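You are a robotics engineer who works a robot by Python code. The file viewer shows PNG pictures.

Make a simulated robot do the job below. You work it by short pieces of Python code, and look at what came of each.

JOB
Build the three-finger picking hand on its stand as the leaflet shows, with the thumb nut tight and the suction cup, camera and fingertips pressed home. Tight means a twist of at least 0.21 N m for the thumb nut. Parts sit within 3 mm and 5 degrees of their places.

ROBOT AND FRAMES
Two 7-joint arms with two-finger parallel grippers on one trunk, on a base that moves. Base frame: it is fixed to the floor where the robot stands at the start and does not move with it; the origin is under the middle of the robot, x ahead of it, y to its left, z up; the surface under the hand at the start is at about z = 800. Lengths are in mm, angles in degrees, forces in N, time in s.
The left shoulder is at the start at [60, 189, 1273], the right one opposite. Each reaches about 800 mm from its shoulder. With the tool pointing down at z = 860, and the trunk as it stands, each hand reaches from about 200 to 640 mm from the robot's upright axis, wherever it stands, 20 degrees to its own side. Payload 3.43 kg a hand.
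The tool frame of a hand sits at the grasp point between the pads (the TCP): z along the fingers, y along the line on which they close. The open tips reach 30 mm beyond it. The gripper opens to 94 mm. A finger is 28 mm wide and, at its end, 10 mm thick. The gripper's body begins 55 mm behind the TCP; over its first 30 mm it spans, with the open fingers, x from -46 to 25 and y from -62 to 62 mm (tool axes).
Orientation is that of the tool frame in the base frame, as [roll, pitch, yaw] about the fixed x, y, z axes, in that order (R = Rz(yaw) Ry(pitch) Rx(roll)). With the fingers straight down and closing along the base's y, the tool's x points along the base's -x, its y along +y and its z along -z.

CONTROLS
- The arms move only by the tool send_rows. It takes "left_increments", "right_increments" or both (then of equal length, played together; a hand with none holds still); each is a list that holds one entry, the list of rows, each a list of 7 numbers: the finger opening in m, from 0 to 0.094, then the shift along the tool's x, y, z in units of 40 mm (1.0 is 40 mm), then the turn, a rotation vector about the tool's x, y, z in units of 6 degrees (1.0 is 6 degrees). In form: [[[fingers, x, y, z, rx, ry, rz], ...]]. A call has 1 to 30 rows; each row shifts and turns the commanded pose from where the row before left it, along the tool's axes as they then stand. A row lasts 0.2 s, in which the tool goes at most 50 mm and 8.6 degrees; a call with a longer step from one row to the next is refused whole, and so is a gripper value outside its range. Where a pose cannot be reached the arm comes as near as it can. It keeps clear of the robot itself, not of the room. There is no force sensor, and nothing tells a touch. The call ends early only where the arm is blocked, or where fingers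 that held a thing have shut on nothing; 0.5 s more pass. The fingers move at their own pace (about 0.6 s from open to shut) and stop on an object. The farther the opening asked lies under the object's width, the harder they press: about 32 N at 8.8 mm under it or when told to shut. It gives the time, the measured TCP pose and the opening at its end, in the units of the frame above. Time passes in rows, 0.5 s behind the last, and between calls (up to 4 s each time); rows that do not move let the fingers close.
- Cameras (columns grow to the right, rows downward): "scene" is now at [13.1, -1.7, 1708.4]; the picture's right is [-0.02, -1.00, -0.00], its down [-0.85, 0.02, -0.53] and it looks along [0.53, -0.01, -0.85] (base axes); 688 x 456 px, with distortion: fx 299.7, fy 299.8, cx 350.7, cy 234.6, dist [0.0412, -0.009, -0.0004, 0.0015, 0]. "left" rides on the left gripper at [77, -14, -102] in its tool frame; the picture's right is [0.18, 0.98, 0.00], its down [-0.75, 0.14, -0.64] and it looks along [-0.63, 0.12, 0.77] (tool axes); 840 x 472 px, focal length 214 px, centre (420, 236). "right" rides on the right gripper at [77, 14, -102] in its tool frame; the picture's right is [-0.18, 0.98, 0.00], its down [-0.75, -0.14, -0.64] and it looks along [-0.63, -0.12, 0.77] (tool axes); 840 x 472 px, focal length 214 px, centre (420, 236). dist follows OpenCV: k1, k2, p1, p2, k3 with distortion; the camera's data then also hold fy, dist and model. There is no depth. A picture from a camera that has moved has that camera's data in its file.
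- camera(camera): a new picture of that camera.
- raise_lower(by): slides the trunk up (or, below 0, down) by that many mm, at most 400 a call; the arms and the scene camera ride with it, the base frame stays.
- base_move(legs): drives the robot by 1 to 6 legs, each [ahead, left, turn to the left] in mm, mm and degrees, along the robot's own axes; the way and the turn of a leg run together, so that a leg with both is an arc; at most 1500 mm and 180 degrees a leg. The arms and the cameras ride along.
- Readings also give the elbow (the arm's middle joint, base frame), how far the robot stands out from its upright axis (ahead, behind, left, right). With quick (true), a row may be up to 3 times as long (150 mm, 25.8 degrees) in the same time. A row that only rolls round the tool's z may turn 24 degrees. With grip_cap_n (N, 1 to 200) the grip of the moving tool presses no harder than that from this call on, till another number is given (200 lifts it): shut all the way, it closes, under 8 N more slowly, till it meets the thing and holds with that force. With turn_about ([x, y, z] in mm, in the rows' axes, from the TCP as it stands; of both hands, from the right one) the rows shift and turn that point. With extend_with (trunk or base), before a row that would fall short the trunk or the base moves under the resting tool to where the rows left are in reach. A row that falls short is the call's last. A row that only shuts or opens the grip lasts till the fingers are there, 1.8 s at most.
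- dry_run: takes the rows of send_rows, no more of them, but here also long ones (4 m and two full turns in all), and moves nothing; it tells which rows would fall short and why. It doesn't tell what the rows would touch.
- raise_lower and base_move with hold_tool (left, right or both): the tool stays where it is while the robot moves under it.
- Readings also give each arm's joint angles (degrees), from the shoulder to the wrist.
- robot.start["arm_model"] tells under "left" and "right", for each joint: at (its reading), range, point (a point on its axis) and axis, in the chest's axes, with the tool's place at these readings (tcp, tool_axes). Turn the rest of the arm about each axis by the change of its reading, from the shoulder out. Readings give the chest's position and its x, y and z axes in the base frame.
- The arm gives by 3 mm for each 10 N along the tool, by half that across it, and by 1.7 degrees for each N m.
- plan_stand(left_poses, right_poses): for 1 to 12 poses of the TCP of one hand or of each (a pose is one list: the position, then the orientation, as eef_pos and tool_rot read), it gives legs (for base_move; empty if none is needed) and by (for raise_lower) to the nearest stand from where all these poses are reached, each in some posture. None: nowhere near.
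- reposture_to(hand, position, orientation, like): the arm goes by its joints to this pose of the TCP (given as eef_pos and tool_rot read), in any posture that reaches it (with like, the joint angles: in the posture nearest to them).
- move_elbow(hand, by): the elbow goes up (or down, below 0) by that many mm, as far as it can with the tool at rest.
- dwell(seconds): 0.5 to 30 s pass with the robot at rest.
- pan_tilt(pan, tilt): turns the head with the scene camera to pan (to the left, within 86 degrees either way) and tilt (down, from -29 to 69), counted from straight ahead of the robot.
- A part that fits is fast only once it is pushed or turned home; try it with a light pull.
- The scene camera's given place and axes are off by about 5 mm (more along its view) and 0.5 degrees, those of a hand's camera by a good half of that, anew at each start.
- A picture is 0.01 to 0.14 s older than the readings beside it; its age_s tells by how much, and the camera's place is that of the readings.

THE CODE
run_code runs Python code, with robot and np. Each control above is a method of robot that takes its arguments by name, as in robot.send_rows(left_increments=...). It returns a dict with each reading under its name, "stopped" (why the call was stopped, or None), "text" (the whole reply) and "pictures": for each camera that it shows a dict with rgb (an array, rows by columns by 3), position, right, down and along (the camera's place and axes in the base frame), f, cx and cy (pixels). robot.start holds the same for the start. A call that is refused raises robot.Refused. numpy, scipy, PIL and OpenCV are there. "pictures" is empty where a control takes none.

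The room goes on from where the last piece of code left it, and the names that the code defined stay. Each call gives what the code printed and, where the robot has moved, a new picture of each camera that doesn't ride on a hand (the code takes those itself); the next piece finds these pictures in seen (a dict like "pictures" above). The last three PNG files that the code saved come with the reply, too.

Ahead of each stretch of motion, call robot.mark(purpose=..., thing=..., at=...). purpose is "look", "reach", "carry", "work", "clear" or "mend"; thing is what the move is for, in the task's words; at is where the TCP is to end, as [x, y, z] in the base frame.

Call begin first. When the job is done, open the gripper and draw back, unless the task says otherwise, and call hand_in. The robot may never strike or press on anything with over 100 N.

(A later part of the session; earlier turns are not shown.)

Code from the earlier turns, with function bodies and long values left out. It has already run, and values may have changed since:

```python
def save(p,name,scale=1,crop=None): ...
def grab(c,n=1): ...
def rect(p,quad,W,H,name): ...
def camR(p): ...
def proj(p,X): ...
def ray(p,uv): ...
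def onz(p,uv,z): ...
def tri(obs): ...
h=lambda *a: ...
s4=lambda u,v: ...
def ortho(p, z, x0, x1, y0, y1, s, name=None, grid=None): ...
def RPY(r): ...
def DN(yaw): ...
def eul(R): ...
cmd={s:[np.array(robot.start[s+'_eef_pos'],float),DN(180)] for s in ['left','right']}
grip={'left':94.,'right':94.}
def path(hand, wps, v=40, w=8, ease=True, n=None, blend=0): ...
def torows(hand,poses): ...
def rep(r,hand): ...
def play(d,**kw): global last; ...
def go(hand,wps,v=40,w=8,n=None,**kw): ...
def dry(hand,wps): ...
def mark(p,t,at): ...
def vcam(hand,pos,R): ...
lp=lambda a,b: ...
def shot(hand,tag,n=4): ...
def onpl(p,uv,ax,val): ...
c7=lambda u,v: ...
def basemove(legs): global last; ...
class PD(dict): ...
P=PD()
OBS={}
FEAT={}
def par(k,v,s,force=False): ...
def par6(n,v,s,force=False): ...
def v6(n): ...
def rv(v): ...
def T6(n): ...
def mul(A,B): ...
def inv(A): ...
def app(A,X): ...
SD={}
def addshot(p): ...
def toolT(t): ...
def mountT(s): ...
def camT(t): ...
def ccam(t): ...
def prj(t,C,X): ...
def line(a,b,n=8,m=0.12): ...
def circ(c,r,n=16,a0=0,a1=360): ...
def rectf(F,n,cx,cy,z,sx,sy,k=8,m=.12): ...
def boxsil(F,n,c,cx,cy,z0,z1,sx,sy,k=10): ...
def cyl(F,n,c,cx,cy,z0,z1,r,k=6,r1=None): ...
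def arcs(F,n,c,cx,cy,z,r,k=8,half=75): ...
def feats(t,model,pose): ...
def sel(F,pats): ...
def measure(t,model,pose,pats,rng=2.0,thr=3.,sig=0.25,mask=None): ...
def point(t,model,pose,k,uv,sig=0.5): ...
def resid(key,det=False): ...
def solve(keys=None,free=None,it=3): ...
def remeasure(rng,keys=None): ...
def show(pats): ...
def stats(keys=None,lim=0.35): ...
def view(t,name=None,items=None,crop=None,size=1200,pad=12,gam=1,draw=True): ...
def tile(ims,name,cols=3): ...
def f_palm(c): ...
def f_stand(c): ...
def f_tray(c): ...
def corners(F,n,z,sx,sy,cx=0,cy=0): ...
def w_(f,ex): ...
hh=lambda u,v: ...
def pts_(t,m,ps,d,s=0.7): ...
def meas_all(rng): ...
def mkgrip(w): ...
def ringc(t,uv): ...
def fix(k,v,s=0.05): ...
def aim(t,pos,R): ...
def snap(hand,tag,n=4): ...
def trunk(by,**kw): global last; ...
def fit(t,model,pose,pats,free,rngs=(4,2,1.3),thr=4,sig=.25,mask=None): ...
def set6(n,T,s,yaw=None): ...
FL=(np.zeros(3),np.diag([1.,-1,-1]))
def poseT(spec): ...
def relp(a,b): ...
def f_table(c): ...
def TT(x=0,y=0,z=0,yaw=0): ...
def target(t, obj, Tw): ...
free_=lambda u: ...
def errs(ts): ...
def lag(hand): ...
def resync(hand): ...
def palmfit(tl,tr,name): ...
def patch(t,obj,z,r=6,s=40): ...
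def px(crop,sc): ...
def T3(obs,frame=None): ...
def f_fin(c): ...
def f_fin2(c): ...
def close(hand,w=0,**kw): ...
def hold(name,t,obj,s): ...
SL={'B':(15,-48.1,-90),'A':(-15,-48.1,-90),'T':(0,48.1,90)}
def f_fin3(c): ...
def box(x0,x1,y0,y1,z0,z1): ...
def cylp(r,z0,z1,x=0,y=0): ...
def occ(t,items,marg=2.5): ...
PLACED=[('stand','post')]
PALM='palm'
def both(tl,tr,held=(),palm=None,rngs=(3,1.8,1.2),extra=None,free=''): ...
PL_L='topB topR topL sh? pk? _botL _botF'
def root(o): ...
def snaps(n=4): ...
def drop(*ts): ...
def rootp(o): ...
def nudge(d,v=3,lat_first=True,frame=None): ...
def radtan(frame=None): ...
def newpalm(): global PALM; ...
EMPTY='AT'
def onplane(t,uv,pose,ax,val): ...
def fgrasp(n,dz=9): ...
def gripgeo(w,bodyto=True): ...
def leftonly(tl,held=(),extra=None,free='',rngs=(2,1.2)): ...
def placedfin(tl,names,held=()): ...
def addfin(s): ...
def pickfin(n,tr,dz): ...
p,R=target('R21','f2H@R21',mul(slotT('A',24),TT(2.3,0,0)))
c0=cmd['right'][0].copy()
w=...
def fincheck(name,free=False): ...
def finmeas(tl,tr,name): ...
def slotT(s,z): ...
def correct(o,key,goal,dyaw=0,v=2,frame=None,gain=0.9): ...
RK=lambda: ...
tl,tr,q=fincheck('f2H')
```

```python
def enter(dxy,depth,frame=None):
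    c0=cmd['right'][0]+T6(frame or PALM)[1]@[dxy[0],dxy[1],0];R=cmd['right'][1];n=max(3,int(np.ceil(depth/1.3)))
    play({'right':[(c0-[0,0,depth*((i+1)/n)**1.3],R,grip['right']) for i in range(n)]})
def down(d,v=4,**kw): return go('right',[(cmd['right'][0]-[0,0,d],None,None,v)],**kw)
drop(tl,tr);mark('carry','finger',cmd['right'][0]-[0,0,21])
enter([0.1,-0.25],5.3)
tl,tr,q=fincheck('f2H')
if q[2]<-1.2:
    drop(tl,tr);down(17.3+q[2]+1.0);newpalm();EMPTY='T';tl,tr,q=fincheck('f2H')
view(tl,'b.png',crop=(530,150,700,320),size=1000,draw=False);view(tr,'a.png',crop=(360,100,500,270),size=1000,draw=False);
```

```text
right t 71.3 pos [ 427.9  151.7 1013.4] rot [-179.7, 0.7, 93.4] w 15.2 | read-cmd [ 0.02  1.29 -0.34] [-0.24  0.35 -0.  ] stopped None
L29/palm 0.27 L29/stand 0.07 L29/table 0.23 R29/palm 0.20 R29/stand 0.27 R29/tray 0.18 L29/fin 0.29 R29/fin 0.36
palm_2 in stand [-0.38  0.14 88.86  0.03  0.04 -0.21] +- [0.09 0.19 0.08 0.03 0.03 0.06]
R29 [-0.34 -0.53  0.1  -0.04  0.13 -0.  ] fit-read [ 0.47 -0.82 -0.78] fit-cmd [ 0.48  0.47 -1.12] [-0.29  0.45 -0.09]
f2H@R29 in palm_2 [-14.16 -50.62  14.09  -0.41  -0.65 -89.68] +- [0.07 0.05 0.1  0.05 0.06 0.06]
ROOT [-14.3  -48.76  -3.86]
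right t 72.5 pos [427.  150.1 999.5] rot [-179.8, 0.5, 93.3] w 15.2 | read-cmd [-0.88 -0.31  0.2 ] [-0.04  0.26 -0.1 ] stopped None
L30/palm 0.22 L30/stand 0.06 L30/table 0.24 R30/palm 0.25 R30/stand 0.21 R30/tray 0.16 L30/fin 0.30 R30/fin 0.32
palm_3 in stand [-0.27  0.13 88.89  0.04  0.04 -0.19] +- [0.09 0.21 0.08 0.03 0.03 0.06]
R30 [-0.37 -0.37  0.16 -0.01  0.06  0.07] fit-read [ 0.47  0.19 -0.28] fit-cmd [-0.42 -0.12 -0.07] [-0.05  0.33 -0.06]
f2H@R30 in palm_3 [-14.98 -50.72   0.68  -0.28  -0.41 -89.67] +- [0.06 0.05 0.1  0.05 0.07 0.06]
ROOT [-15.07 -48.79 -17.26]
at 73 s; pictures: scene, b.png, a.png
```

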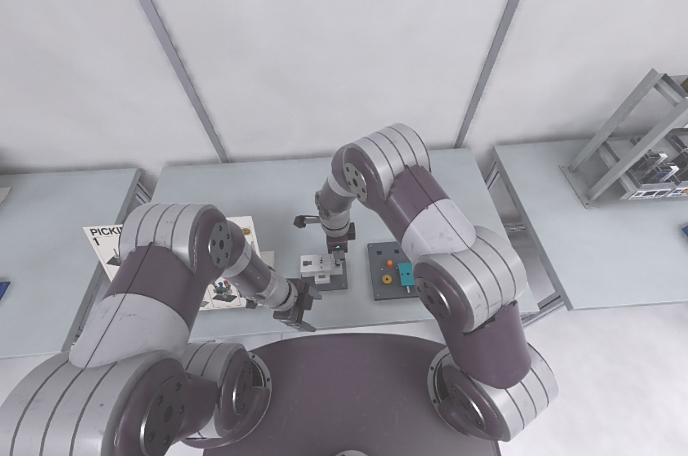

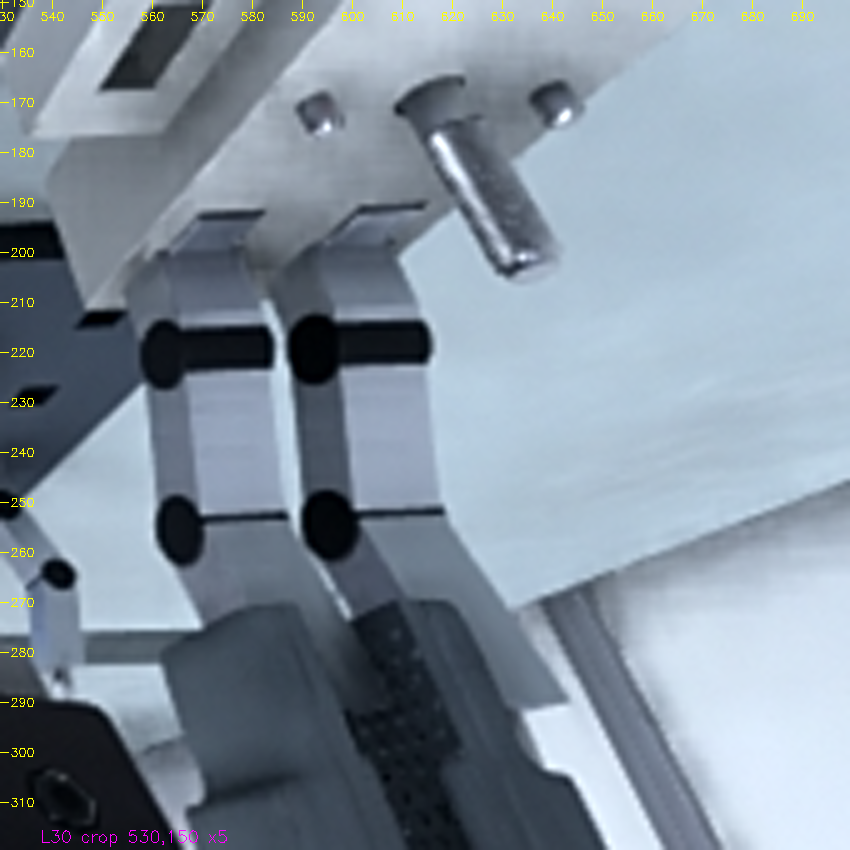

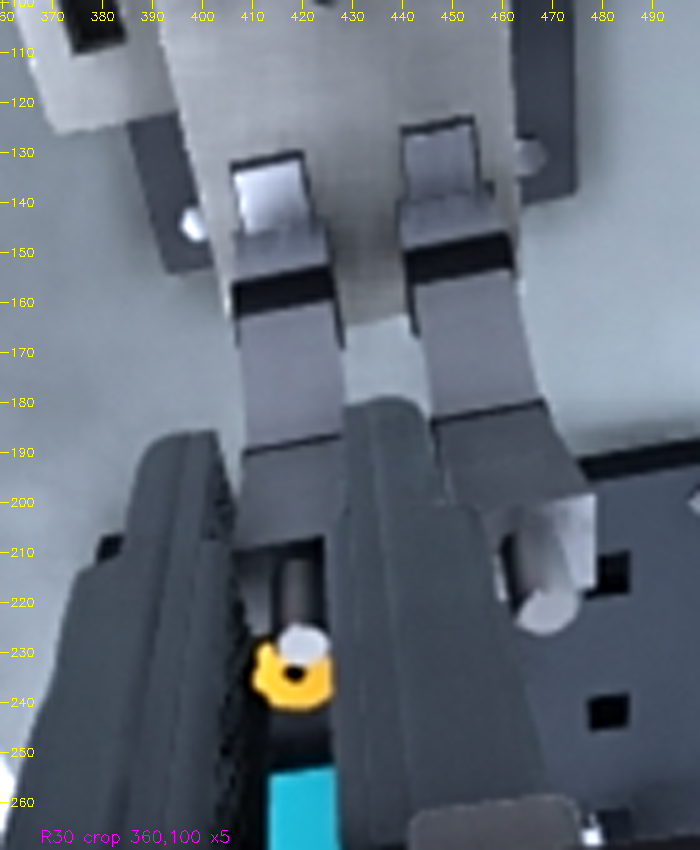

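```python
drop(tl,tr)
c0=cmd['right'][0].copy();R=cmd['right'][1]
mark('clear','finger',c0+[0,0,40])
close('right',20)
p,Rg=aim('R26',*fgrasp('f3',11))
mark('reach','finger',p+[0,0,36])
go('right',[(c0+[0,0,34],R,20,13),(c0+[8,-25,48],rv([0,0,12])@R),(p+[-3,15,80],rv([0,0,-8])@Rg,30),(p+[0,0,36],Rg,30,20)],v=35)
tl,tr=snaps();newpalm();addfin('A');set6('fB',mul(slotT('B',0.6),TT(2.3,0,0)),[.3,.3,1,1,1,1]);placedfin(tl,['fA'])
view(tr,'a.png',items=[('fin','f3','toe? top? _pF*')],crop=(100,0,700,280),size=1800);view(tl,'b.png',items=[],crop=(530,150,700,320),size=800);
```

```text
right t 73.2 pos [428.  150.7 998.2] rot [-179.7, 0.5, 93.3] w 20.2 | read-cmd [ 0.12  0.29 -1.1 ] [-0.04  0.36 -0.1 ] stopped None
right t 77.2 pos [524.7 -98.4 959.5] rot [179.8, 0.0, -176.9] w 30.1 | read-cmd [-0.7  -0.84 -1.07] [ 0.11  0.41 -0.29] stopped None
palm_4 in stand [-0.35  0.03 88.88  0.03  0.05 -0.12] +- [0.14 0.22 0.09 0.03 0.03 0.08]
fA in palm_4 [-15.25 -50.49   0.64  -0.36   0.51 -90.39] +- [0.24 0.28 0.21 0.41 0.58 0.45]
 peg [-15.13 -58.   179.28]
at 77 s; pictures: scene, a.png, b.png
```

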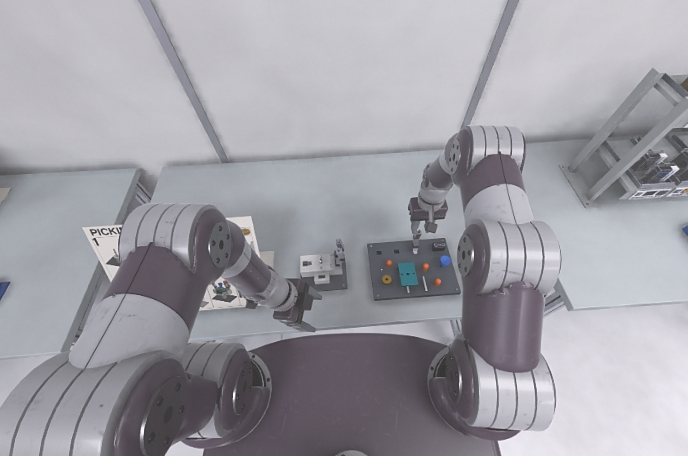

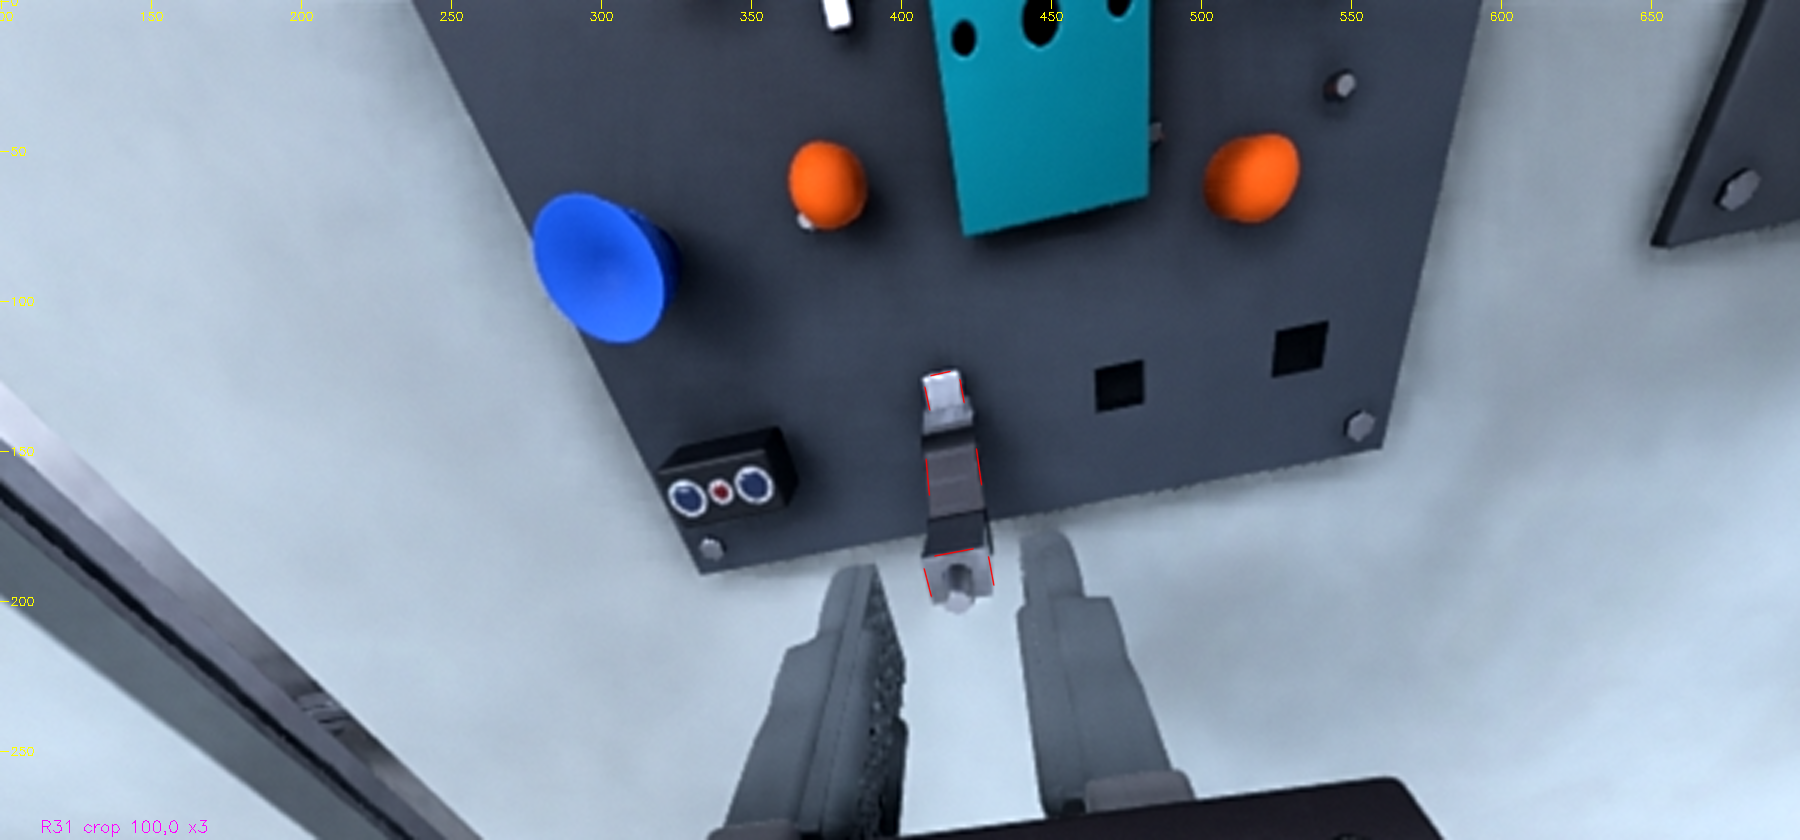

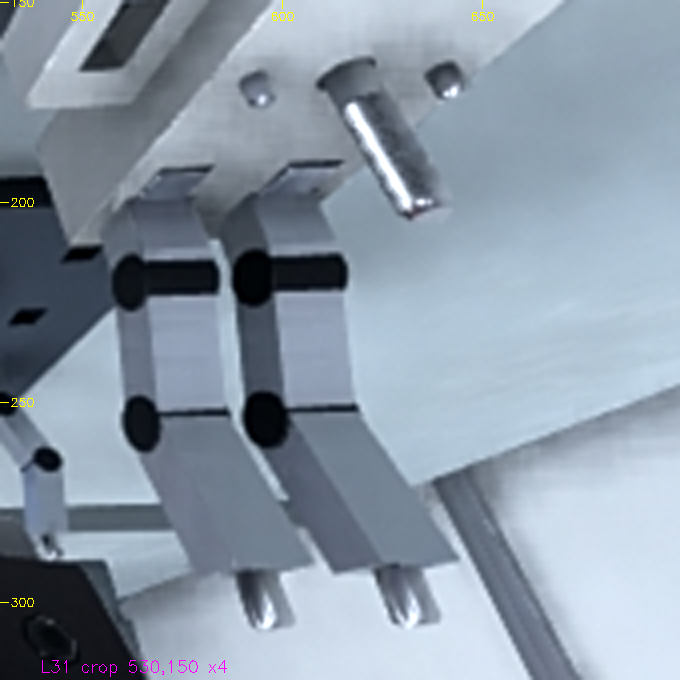

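```python
pickfin('f3',tr,11)
Tt=mul(mul(slotT('T',24),TT(2.3,0,0)),inv(mul(FL,T6('f3H'))));R=rv([0.05,-.3,0])@Tt[1];p=Tt[0]+[0,0.3,0.7];c0=cmd['right'][0].copy()
w=[(c0+[0,0,22],cmd['right'][1],None,10),(c0+[-5,25,90],DN(200)),([503,140,p[2]+18],DN(262)),(p+[40,-25,16],R),(p+[3,0,13],R,None,16),(p,R,None,6)]
r=robot.dry_run(right_increments=[torows('right',[(np.array(a[0],float),a[1],0) for a in w])]);print(r['text'])
assert 'every row' in r['text']
mark('carry','finger',p)
go('right',w,v=35)
tl,tr,q=fincheck('f3H',True);show('f3H.*')
view(tl,'b.png',crop=(600,60,840,320),size=1100);view(tr,'a.png',crop=(320,0,520,270),size=1100);
```

```text
('R31', 'fin', 'f3') rms 0.20 {}
R31 [-0.07  0.22  0.17 -0.03 -0.03  0.05] fit-read [-0.12  0.28  0.48] fit-cmd [-0.82 -0.56 -0.59] [ 0.09  0.39 -0.2 ]
right t 78.8 pos [526.6 -96.8 922.7] rot [-179.9, 0.3, -176.4] w 15.2 | read-cmd [-0.15  0.8  -1.81] [ 0.01  0.09 -0.1 ] stopped None
every row is in reach
right t 84.1 pos [ 434.1  263.  1019.9] rot [-180.0, 0.2, -86.8] w 15.2 | read-cmd [-0.94  0.44 -0.87] [-0.07  0.37 -0.07] stopped None
L32/palm 0.34 L32/stand 0.10 L32/table 0.23 R32/palm 0.17 R32/stand 0.15 L32/fin 0.58 R32/fin 0.42
palm_4 in stand [-0.33  0.17 88.96  0.03  0.05 -0.12] +- [0.1  0.21 0.09 0.03 0.03 0.06]
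R32 [ 0.35 -0.63  0.04 -0.08 -0.06  0.01] fit-read [ 0.47 -0.57 -0.03] fit-cmd [-0.47 -0.13 -0.9 ] [-0.09  0.25 -0.09]
f3H@R32 in palm_4 [-0.28 49.51 23.59 -0.06  0.47 90.06] +- [0.1  0.08 0.1  0.12 0.09 0.17]
ROOT [-0.26 47.3   5.68]
f3H.x=7.17(0.09)  f3H.y=0.05(0.07)  f3H.z=-100.95(0.20)  f3H.rx=-0.08(0.11)  f3H.ry=-0.61(0.09)  f3H.rz=-179.86(0.16)
at 84 s; pictures: scene, b.png, a.png
```

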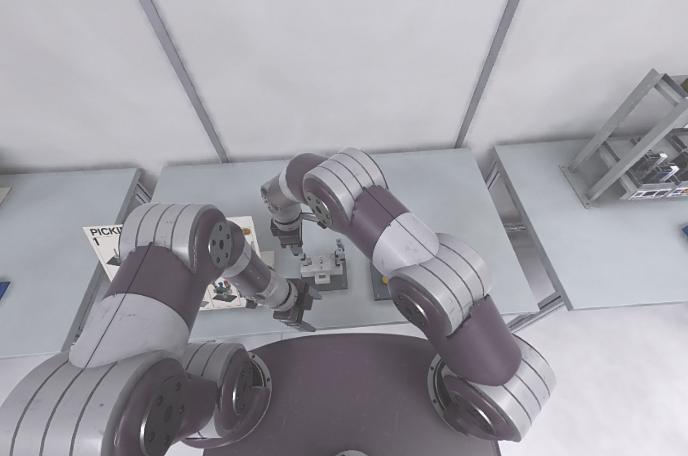

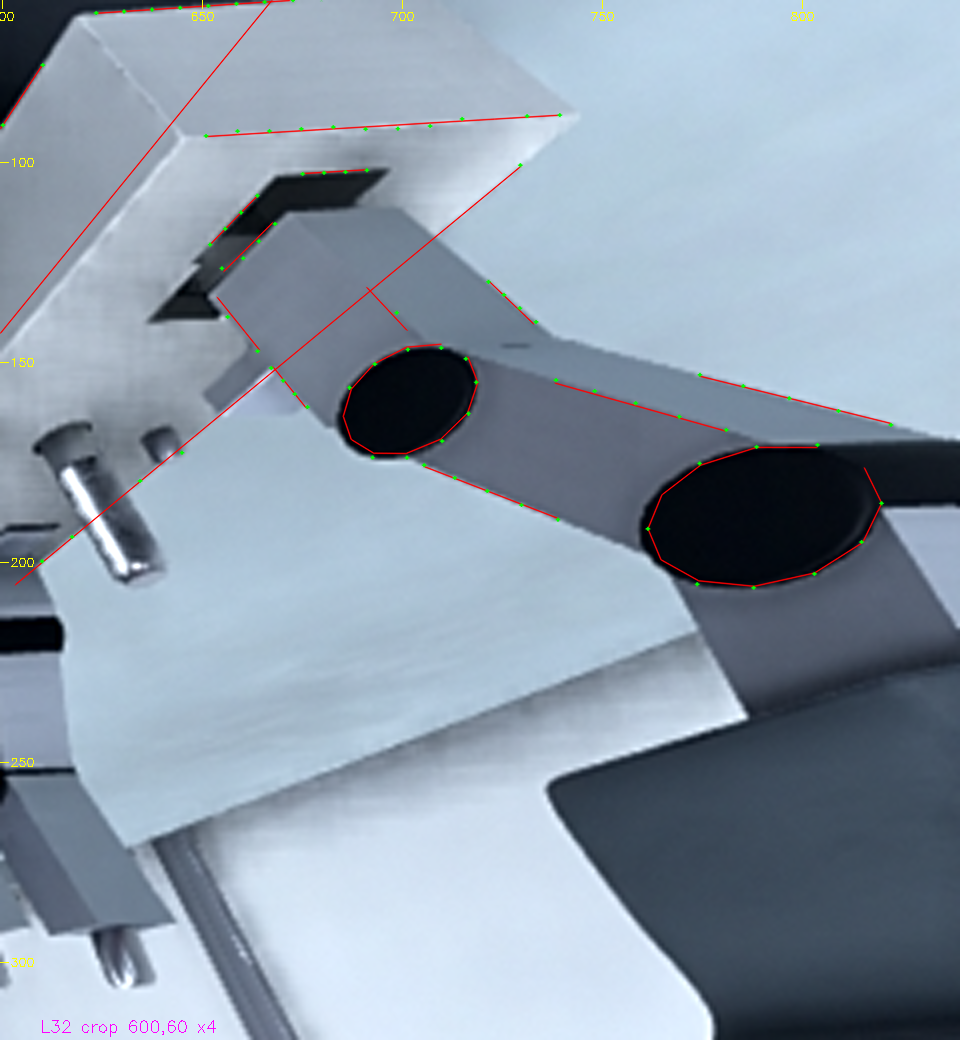

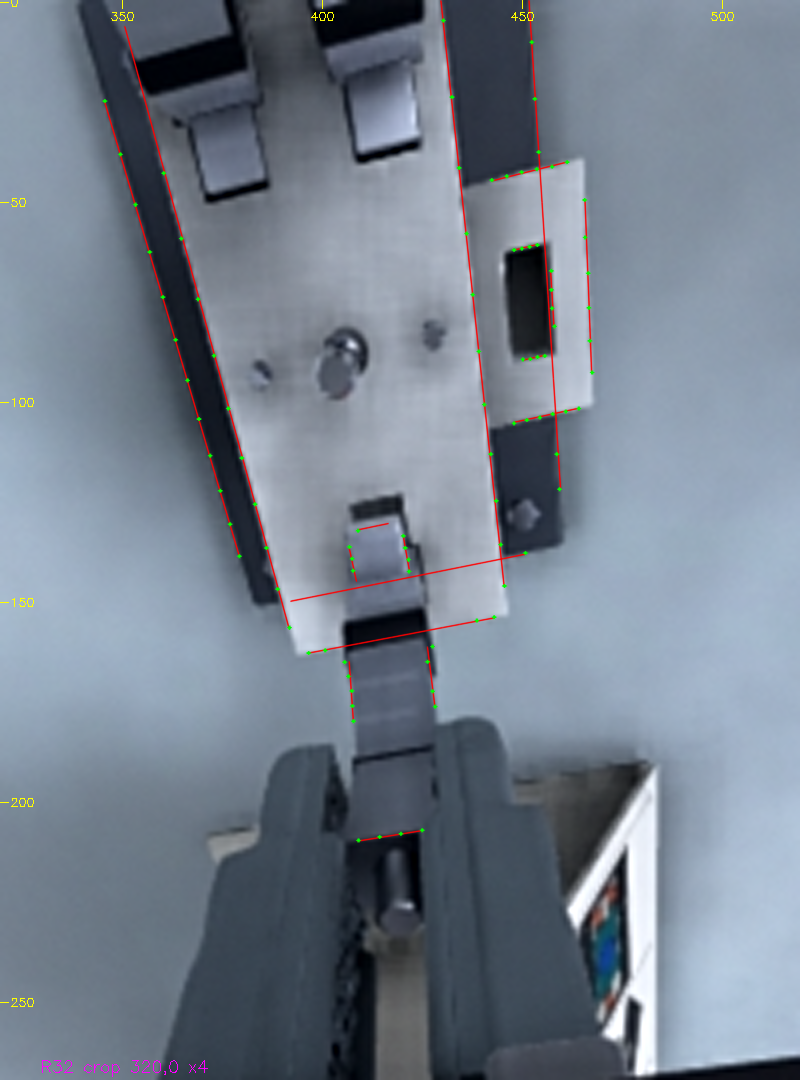

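```python
def finmeas(tl,tr,name):
    def f(rg):
        o=name+'@'+tr;c=app(inv(poseT(o)),camT(tl)[0]);n,x=('R','L') if c[1]<0 else ('L','R');a,b=('F','B') if c[0]<0 else ('B','F')
        measure(tl,'fin',o,'k1 k2 _[urp]%s%s _[urpd]%s%s _[rp]%s%s'%(b,n,a,x,a,n)+(' _bot%s _bot%s'%(a,n) if app(inv(T6(PALM)),poseT(o)[0])[2]>18.7 else ' -_u*'),rg*1.5,3,.4,occ(tl,[('tool@'+tr,gripgeo(SD[tr]['w']))]))
        measure(tr,'fin',o,'toe? topF _pFR _pFL',rg,3,.3)
    return f
K=[k for k in OBS if k[1]=='fin' or k[0] in(tl,tr)]
for rg in(2,1.2): finmeas(tl,tr,'f3H')(rg);solve(K,'fi.* f1H.* f2H.* f3H.* f1.* f2.* f3.* s%s.* s%s.*'%(tl,tr))
show('fi.*');stats([k for k in K if k[0] in(tl,tr)]);print(rootp('f3H@'+tr))
view(tl,'b.png',crop=(630,85,750,185),size=1100)
correct('f3H@'+tr,RK(),[0,48.25,1.6],0)
tl,tr,q=fincheck('f3H')
```

```text
fi.tl=20.46(0.08)  fi.tw=6.01(0.03)  fi.k1=18.37(0.08)  fi.k2x=13.84(0.07)  fi.k2z=50.94(0.08)  fi.kr=7.28(0.03)  fi.ky=8.14(0.04)  fi.tx=6.10(0.11)  fi.tz=90.08(0.15)  fi.hw=8.09(0.02)  fi.hd=6.89(0.04)  fi.rd=6.96(0.04)  fi.pr=3.00(0.50)  fi.ph=10.00(2.00)  fi.d=17.52(0.13)  fi.dd=-0.01(0.10)  fi.pd=7.07(0.04)  fi.rx=-2.00(0.06)
('L32', 'palm', 'palm_4') rms 0.34 {}
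('L32', 'stand', 'stand') rms 0.10 {}
('L32', 'table', 'stand') rms 0.24 {}
('R32', 'palm', 'palm_4') rms 0.18 {}
('R32', 'stand', 'stand') rms 0.14 {}
('L32', 'fin', 'f3H@R32') rms 0.60 {'k2': -0.38, '_rFL': -0.61, '_pFL': -0.35, '_rBR': -0.79, '_rBL': -1.4, '_pBL': -0.55, '_botB': -0.66, '_botL': -0.47}
('R32', 'fin', 'f3H@R32') rms 0.51 {'toeF': 1.18}
[-0.11 46.59  5.98]
right t 85.4 pos [ 434.8  262.9 1016.4] rot [-180.0, 0.2, -86.8] w 15.2 | read-cmd [-0.26 -1.16  0.01] [-0.07  0.37 -0.07] stopped None
L33/palm 0.36 L33/stand 0.08 L33/table 0.22 R33/palm 0.19 R33/stand 0.21 L33/fin 0.59 R33/fin 0.57
palm_4 in stand [-0.29 -0.02 88.94  0.04  0.05 -0.11] +- [0.1  0.21 0.09 0.03 0.03 0.06]
R33 [ 0.59  0.62  0.09 -0.09 -0.04 -0.05] fit-read [ 0.44  0.75 -0.56] fit-cmd [ 0.18 -0.41 -0.55] [-0.12  0.28 -0.14]
f3H@R33 in palm_4 [ 0.47 50.27 19.37 -0.07  1.26 89.89] +- [0.07 0.05 0.08 0.06 0.06 0.06]
ROOT [ 0.49 47.89  1.9 ]
at 85 s; pictures: scene, b.png
```

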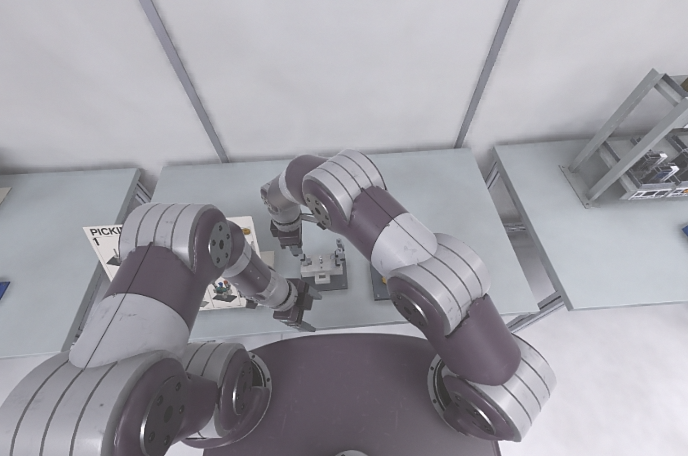

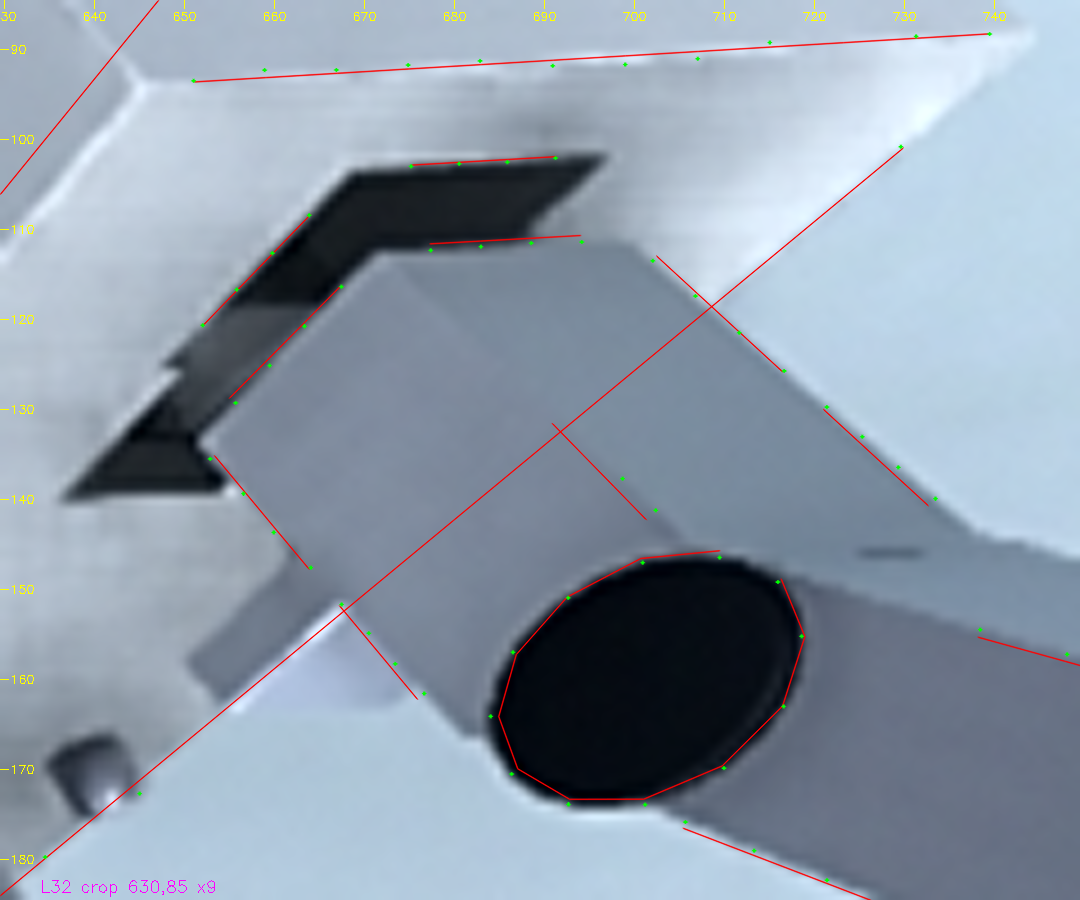

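```python
def f_fin3(c):
    F=f_fin2(c)
    for k in F:
        if k[:2] in('_r','_u') or k[:4]=='_bot':
            A=F[k].copy();A[:,0]+=P['fi.rx']*np.clip(1-A[:,2]/P['fi.k1'],0,1);F[k]=A
    return F
FEAT['fin']=f_fin3
K=[k for k in OBS if k[1]=='fin' or k[0] in(tl,tr,'L32','R32')]
for rg in(2,1.2):
    solve(K,'fi.* f1H.* f2H.* f3H.* f1.* f2.* f3.* fA.* fB.* s%s.* s%s.* sL32.* sR32.*'%(tl,tr));finmeas(tl,tr,'f3H')(rg);finmeas('L32','R32','f3H')(rg)
solve(K,'fi.* f1H.* f2H.* f3H.* f1.* f2.* f3.* fA.* fB.* s%s.* s%s.* sL32.* sR32.*'%(tl,tr))
show('fi.* f3H.*');stats([k for k in K if k[0] in(tl,tr) and k[1]=='fin']);q=rootp('f3H@'+tr);print(q);relp('f3H@'+tr,PALM)
view(tl,'b.png',crop=(630,85,750,185),size=1100);
```

```text
fi.tl=20.26(0.09)  fi.tw=6.01(0.03)  fi.k1=18.25(0.17)  fi.k2x=14.46(0.10)  fi.k2z=50.60(0.17)  fi.kr=7.33(0.02)  fi.ky=8.17(0.04)  fi.tx=6.88(0.20)  fi.tz=89.85(0.20)  fi.hw=8.11(0.02)  fi.hd=6.86(0.04)  fi.rd=6.97(0.03)  fi.pr=3.00(0.50)  fi.ph=10.00(2.00)  fi.d=17.42(0.18)  fi.dd=-0.08(0.10)  fi.pd=7.11(0.03)  fi.rx=-2.51(0.08)
f3H.x=7.41(0.09)  f3H.y=0.10(0.06)  f3H.z=-100.90(0.21)  f3H.rx=-0.08(0.10)  f3H.ry=-0.63(0.15)  f3H.rz=-179.84(0.15)
('L33', 'fin', 'f3H@R33') rms 0.51 {'_pFL': -0.46, '_rBL': 0.88, '_pBL': -0.69}
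('R33', 'fin', 'f3H@R33') rms 0.31 {}
[ 0.39 47.9   2.13]
f3H@R33 in palm_4 [ 0.37 50.54 19.53 -0.07  0.44 90.02] +- [0.08 0.09 0.18 0.11 0.15 0.15]
at 85 s; pictures: b.png
```

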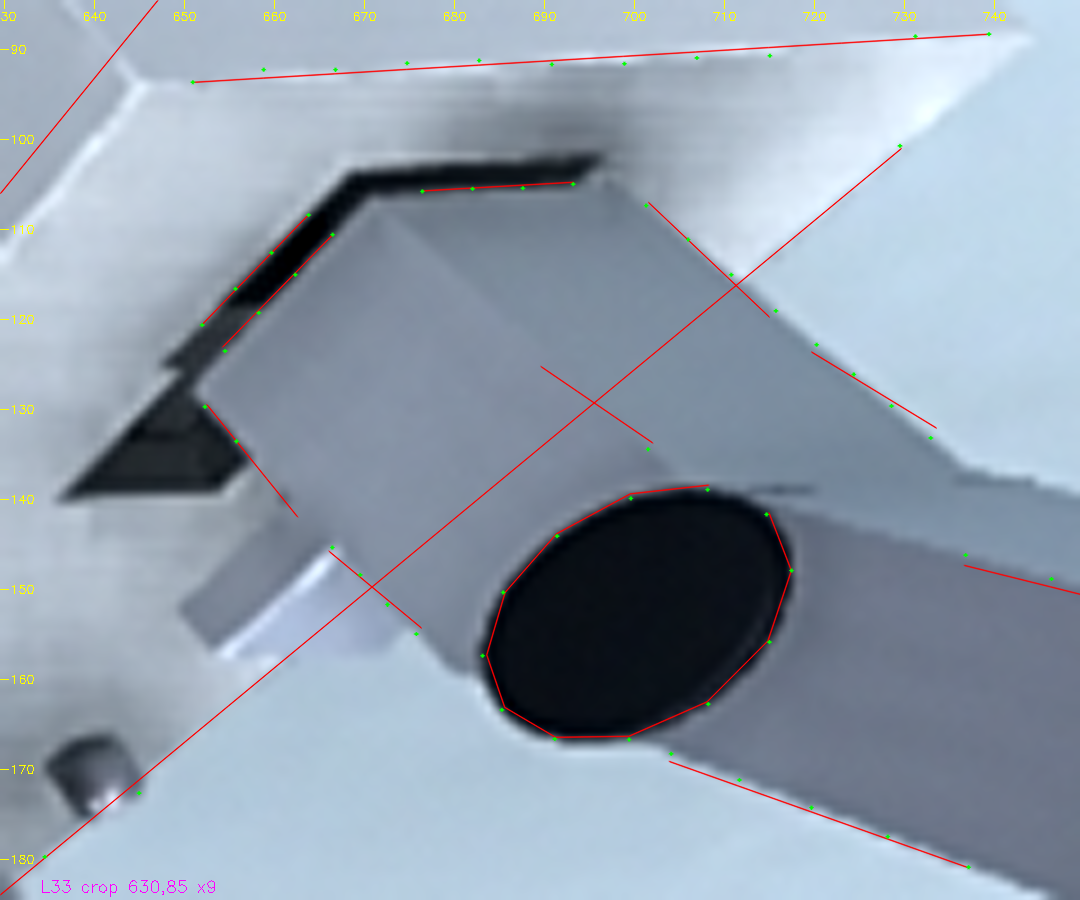

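```python
mark('carry','finger',cmd['right'][0]-[0,0,20])
enter([-0.3,0.15],5.0)
tl,tr,q=fincheck('f3H')
if q[2]<-1.0:
    drop(tl,tr);down(16.9+q[2]+1.0);newpalm();EMPTY='';tl,tr,q=fincheck('f3H')
view(tl,'b.png',crop=(530,60,800,320),size=1100,draw=False);view(tr,'a.png',crop=(330,0,500,270),size=1100,draw=False);
```

```text
right t 86.3 pos [ 433.6  264.8 1011.7] rot [-180.0, 0.2, -86.8] w 15.2 | read-cmd [-1.15  0.61  0.31] [-0.07  0.37 -0.07] stopped None
L34/palm 0.39 L34/stand 0.08 L34/table 0.23 R34/palm 0.18 R34/stand 0.23 L34/fin 0.57 R34/fin 0.37
palm_4 in stand [-0.32  0.22 88.95  0.04  0.05 -0.12] +- [0.1  0.2  0.09 0.03 0.03 0.06]
R34 [ 0.85 -0.41  0.5  -0.04 -0.09  0.  ] fit-read [ 1.12 -0.99 -0.08] fit-cmd [-0.03 -0.38  0.23] [-0.05  0.31 -0.1 ]
f3H@R34 in palm_4 [-0.1  50.69 15.39 -0.02  0.45 90.07] +- [0.07 0.05 0.09 0.06 0.06 0.06]
ROOT [-0.09 48.05 -2.02]
right t 87.8 pos [433.8 264.2 997.3] rot [-180.0, 0.2, -86.7] w 15.2 | read-cmd [-0.95  0.01  1.79] [-0.07  0.37  0.03] stopped None
L35/palm 0.30 L35/stand 0.06 L35/table 0.24 R35/palm 0.16 R35/stand 0.20 L35/fin 0.50 R35/fin 0.51
palm_5 in stand [-0.26  0.23 88.99  0.03  0.06 -0.11] +- [0.1  0.2  0.09 0.03 0.03 0.06]
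R35 [ 0.42  0.05 -0.62  0.01 -0.08 -0.03] fit-read [ 0.89 -0.52 -0.33] fit-cmd [-0.06 -0.51  1.47] [-0.02  0.26 -0.03]
f3H@R35 in palm_5 [-0.09 50.58  0.7  -0.08  0.42 90.13] +- [0.06 0.04 0.08 0.06 0.06 0.06]
ROOT [ -0.06  47.94 -16.71]
at 88 s; pictures: scene, b.png, a.png
```

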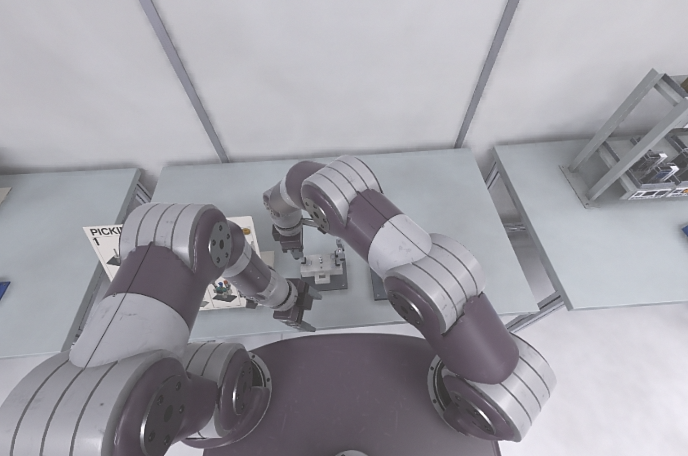

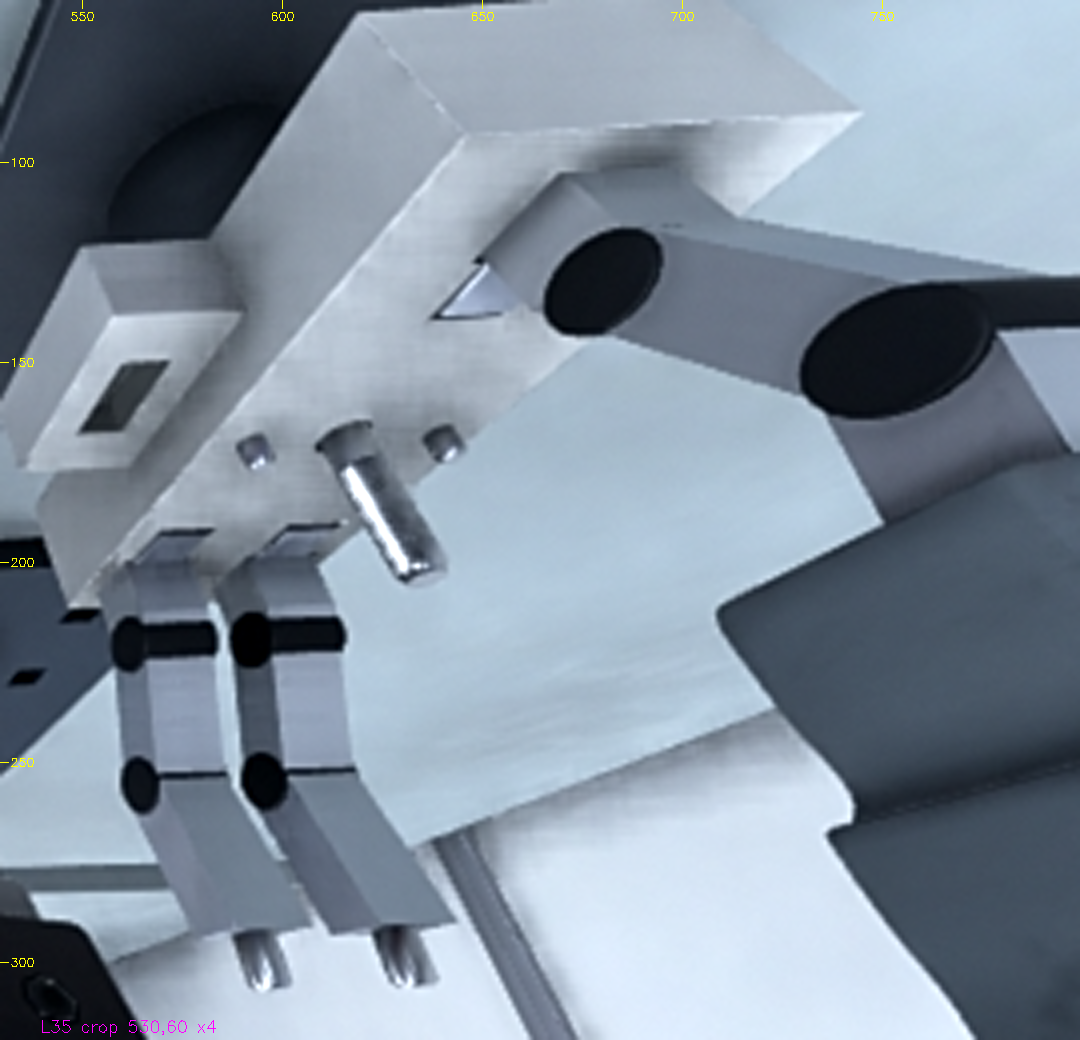

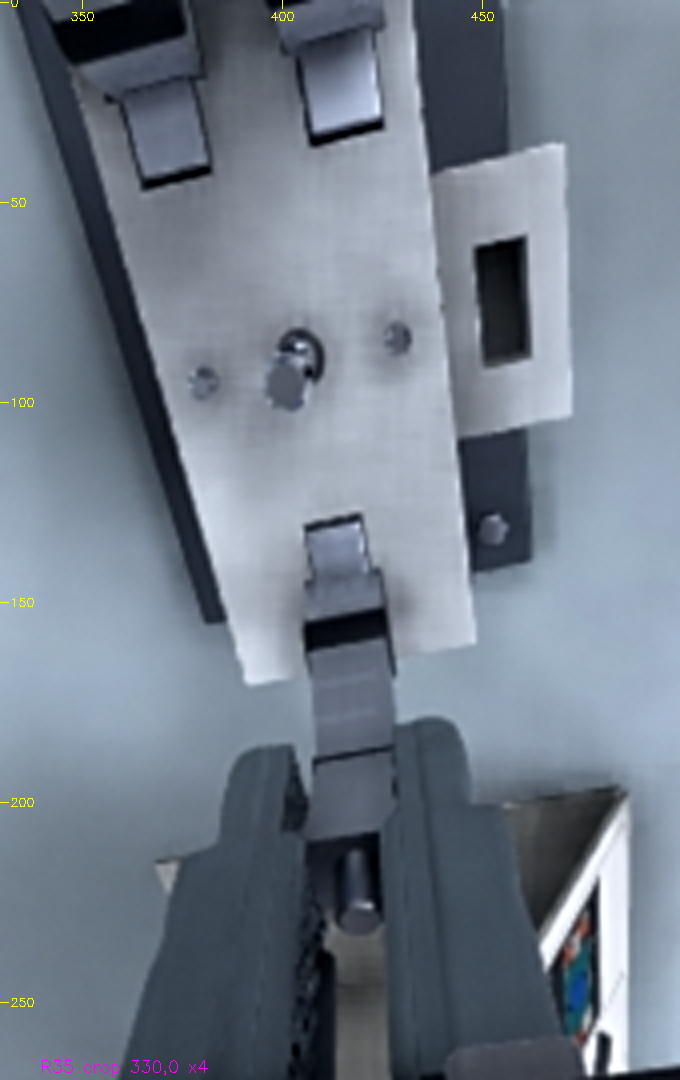

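```python
set6('fT',poseT('f3H@'+tr),[.3,.3,.5,1,1,1]);TT_=(tl,tr)
for k,v,s in [('W',50,3),('L',76,3),('hr',4.7,1),('pr',2.8,1),('po',18.5,1),('t',8,3)]: par('pl.'+k,v,s)
def f_plate(c):
    g=lambda k:P['pl.'+k];F={};rectf(F,'top',0,0,0,g('W'),g('L'),10,.08);rectf(F,'_bot',0,0,-g('t'),g('W'),g('L'),10,.08)
    F['h0']=circ([0,0,0],g('hr'),12);F['hF']=circ([-g('po'),0,0],g('pr'),10);F['hB']=circ([g('po'),0,0],g('pr'),10);return F
FEAT['plate']=f_plate
X,r=T3([('L0',hh(634,293)),('R0',hh(984,174)),('R3',hh(841,193)),('R13',hh(610,97))]);print('plate',X,r)
par6('plate0',list(X)+[0,0,93.4],[5,5,5,3,3,10],True)
for rg in(3,2,1.2):
    for t in('L0','R0','R3','R13','R26','R31'): measure(t,'plate','plate0','*',rg,4,.3)
    K=[k for k in OBS if k[1]=='plate'];solve(K,'plate0.* pl.*')
stats(K);show('plate0.* pl.*')
print('nut',*T3([('L0',hh(703,289)),('R0',hh(1069,132)),('R3',hh(916,153)),('R13',hh(757,13))]))
print('cup',*T3([('L0',hh(501,311)),('R0',hh(855,251)),('R3',hh(720,267)),('R13',hh(371,236))]))
print('cam',*T3([('L0',hh(532,367)),('R0',hh(869,316)),('R3',hh(749,329)),('R13',hh(492,357))]))
tile([view('R13',items=[('plate','plate0','* _bot*')],crop=(230,0,420,115),size=1400),view('R26',items=[('plate','plate0','* _bot*')],crop=(290,0,480,115),size=1400)],'a.png',1)
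view('L0','b.png',items=[('plate','plate0','* _bot*')],crop=(270,100,370,180),size=1200)
view('R27','c.png',items=[],crop=(380,200,450,280),size=700);
```

```text
plate [423.21 -63.73 830.96] [array([ 0., -0.]), array([ 0.1, -0.1]), array([-0.1,  0. ]), array([-0. ,  0.2])]
('L0', 'plate', 'plate0') rms 0.29 {}
('R0', 'plate', 'plate0') rms 0.27 {'hB': -0.39}
('R3', 'plate', 'plate0') rms 0.23 {'hB': -0.35}
('R13', 'plate', 'plate0') rms 0.15 {}
('R26', 'plate', 'plate0') rms 0.18 {}
('R31', 'plate', 'plate0') rms 0.15 {}
plate0.x=423.36(0.02)  plate0.y=-63.96(0.03)  plate0.z=831.17(0.10)  plate0.rx=0.11(0.27)  plate0.ry=1.00(0.34)  plate0.rz=92.85(0.07)
pl.W=52.05(0.08)  pl.L=77.91(0.09)  pl.hr=4.48(0.04)  pl.pr=2.94(0.03)  pl.po=18.97(0.04)  pl.t=8.00(3.00)
nut [407.01   4.15 829.8 ] [array([0.1, 0.1]), array([-0.1, -0.2]), array([0.3, 0.1]), array([-0.5,  0.1])]
cup [ 456.07 -183.06  855.72] [array([-0. ,  0.5]), array([-0.1, -0.4]), array([-0.1, -0.2]), array([0.6, 0.3])]
cam [ 521.83 -178.87  841.73] [array([-0.4,  0.2]), array([-0.1, -0.2]), array([ 0.1, -0.1]), array([0.6, 0. ])]
at 88 s; pictures: a.png, b.png, c.png
```

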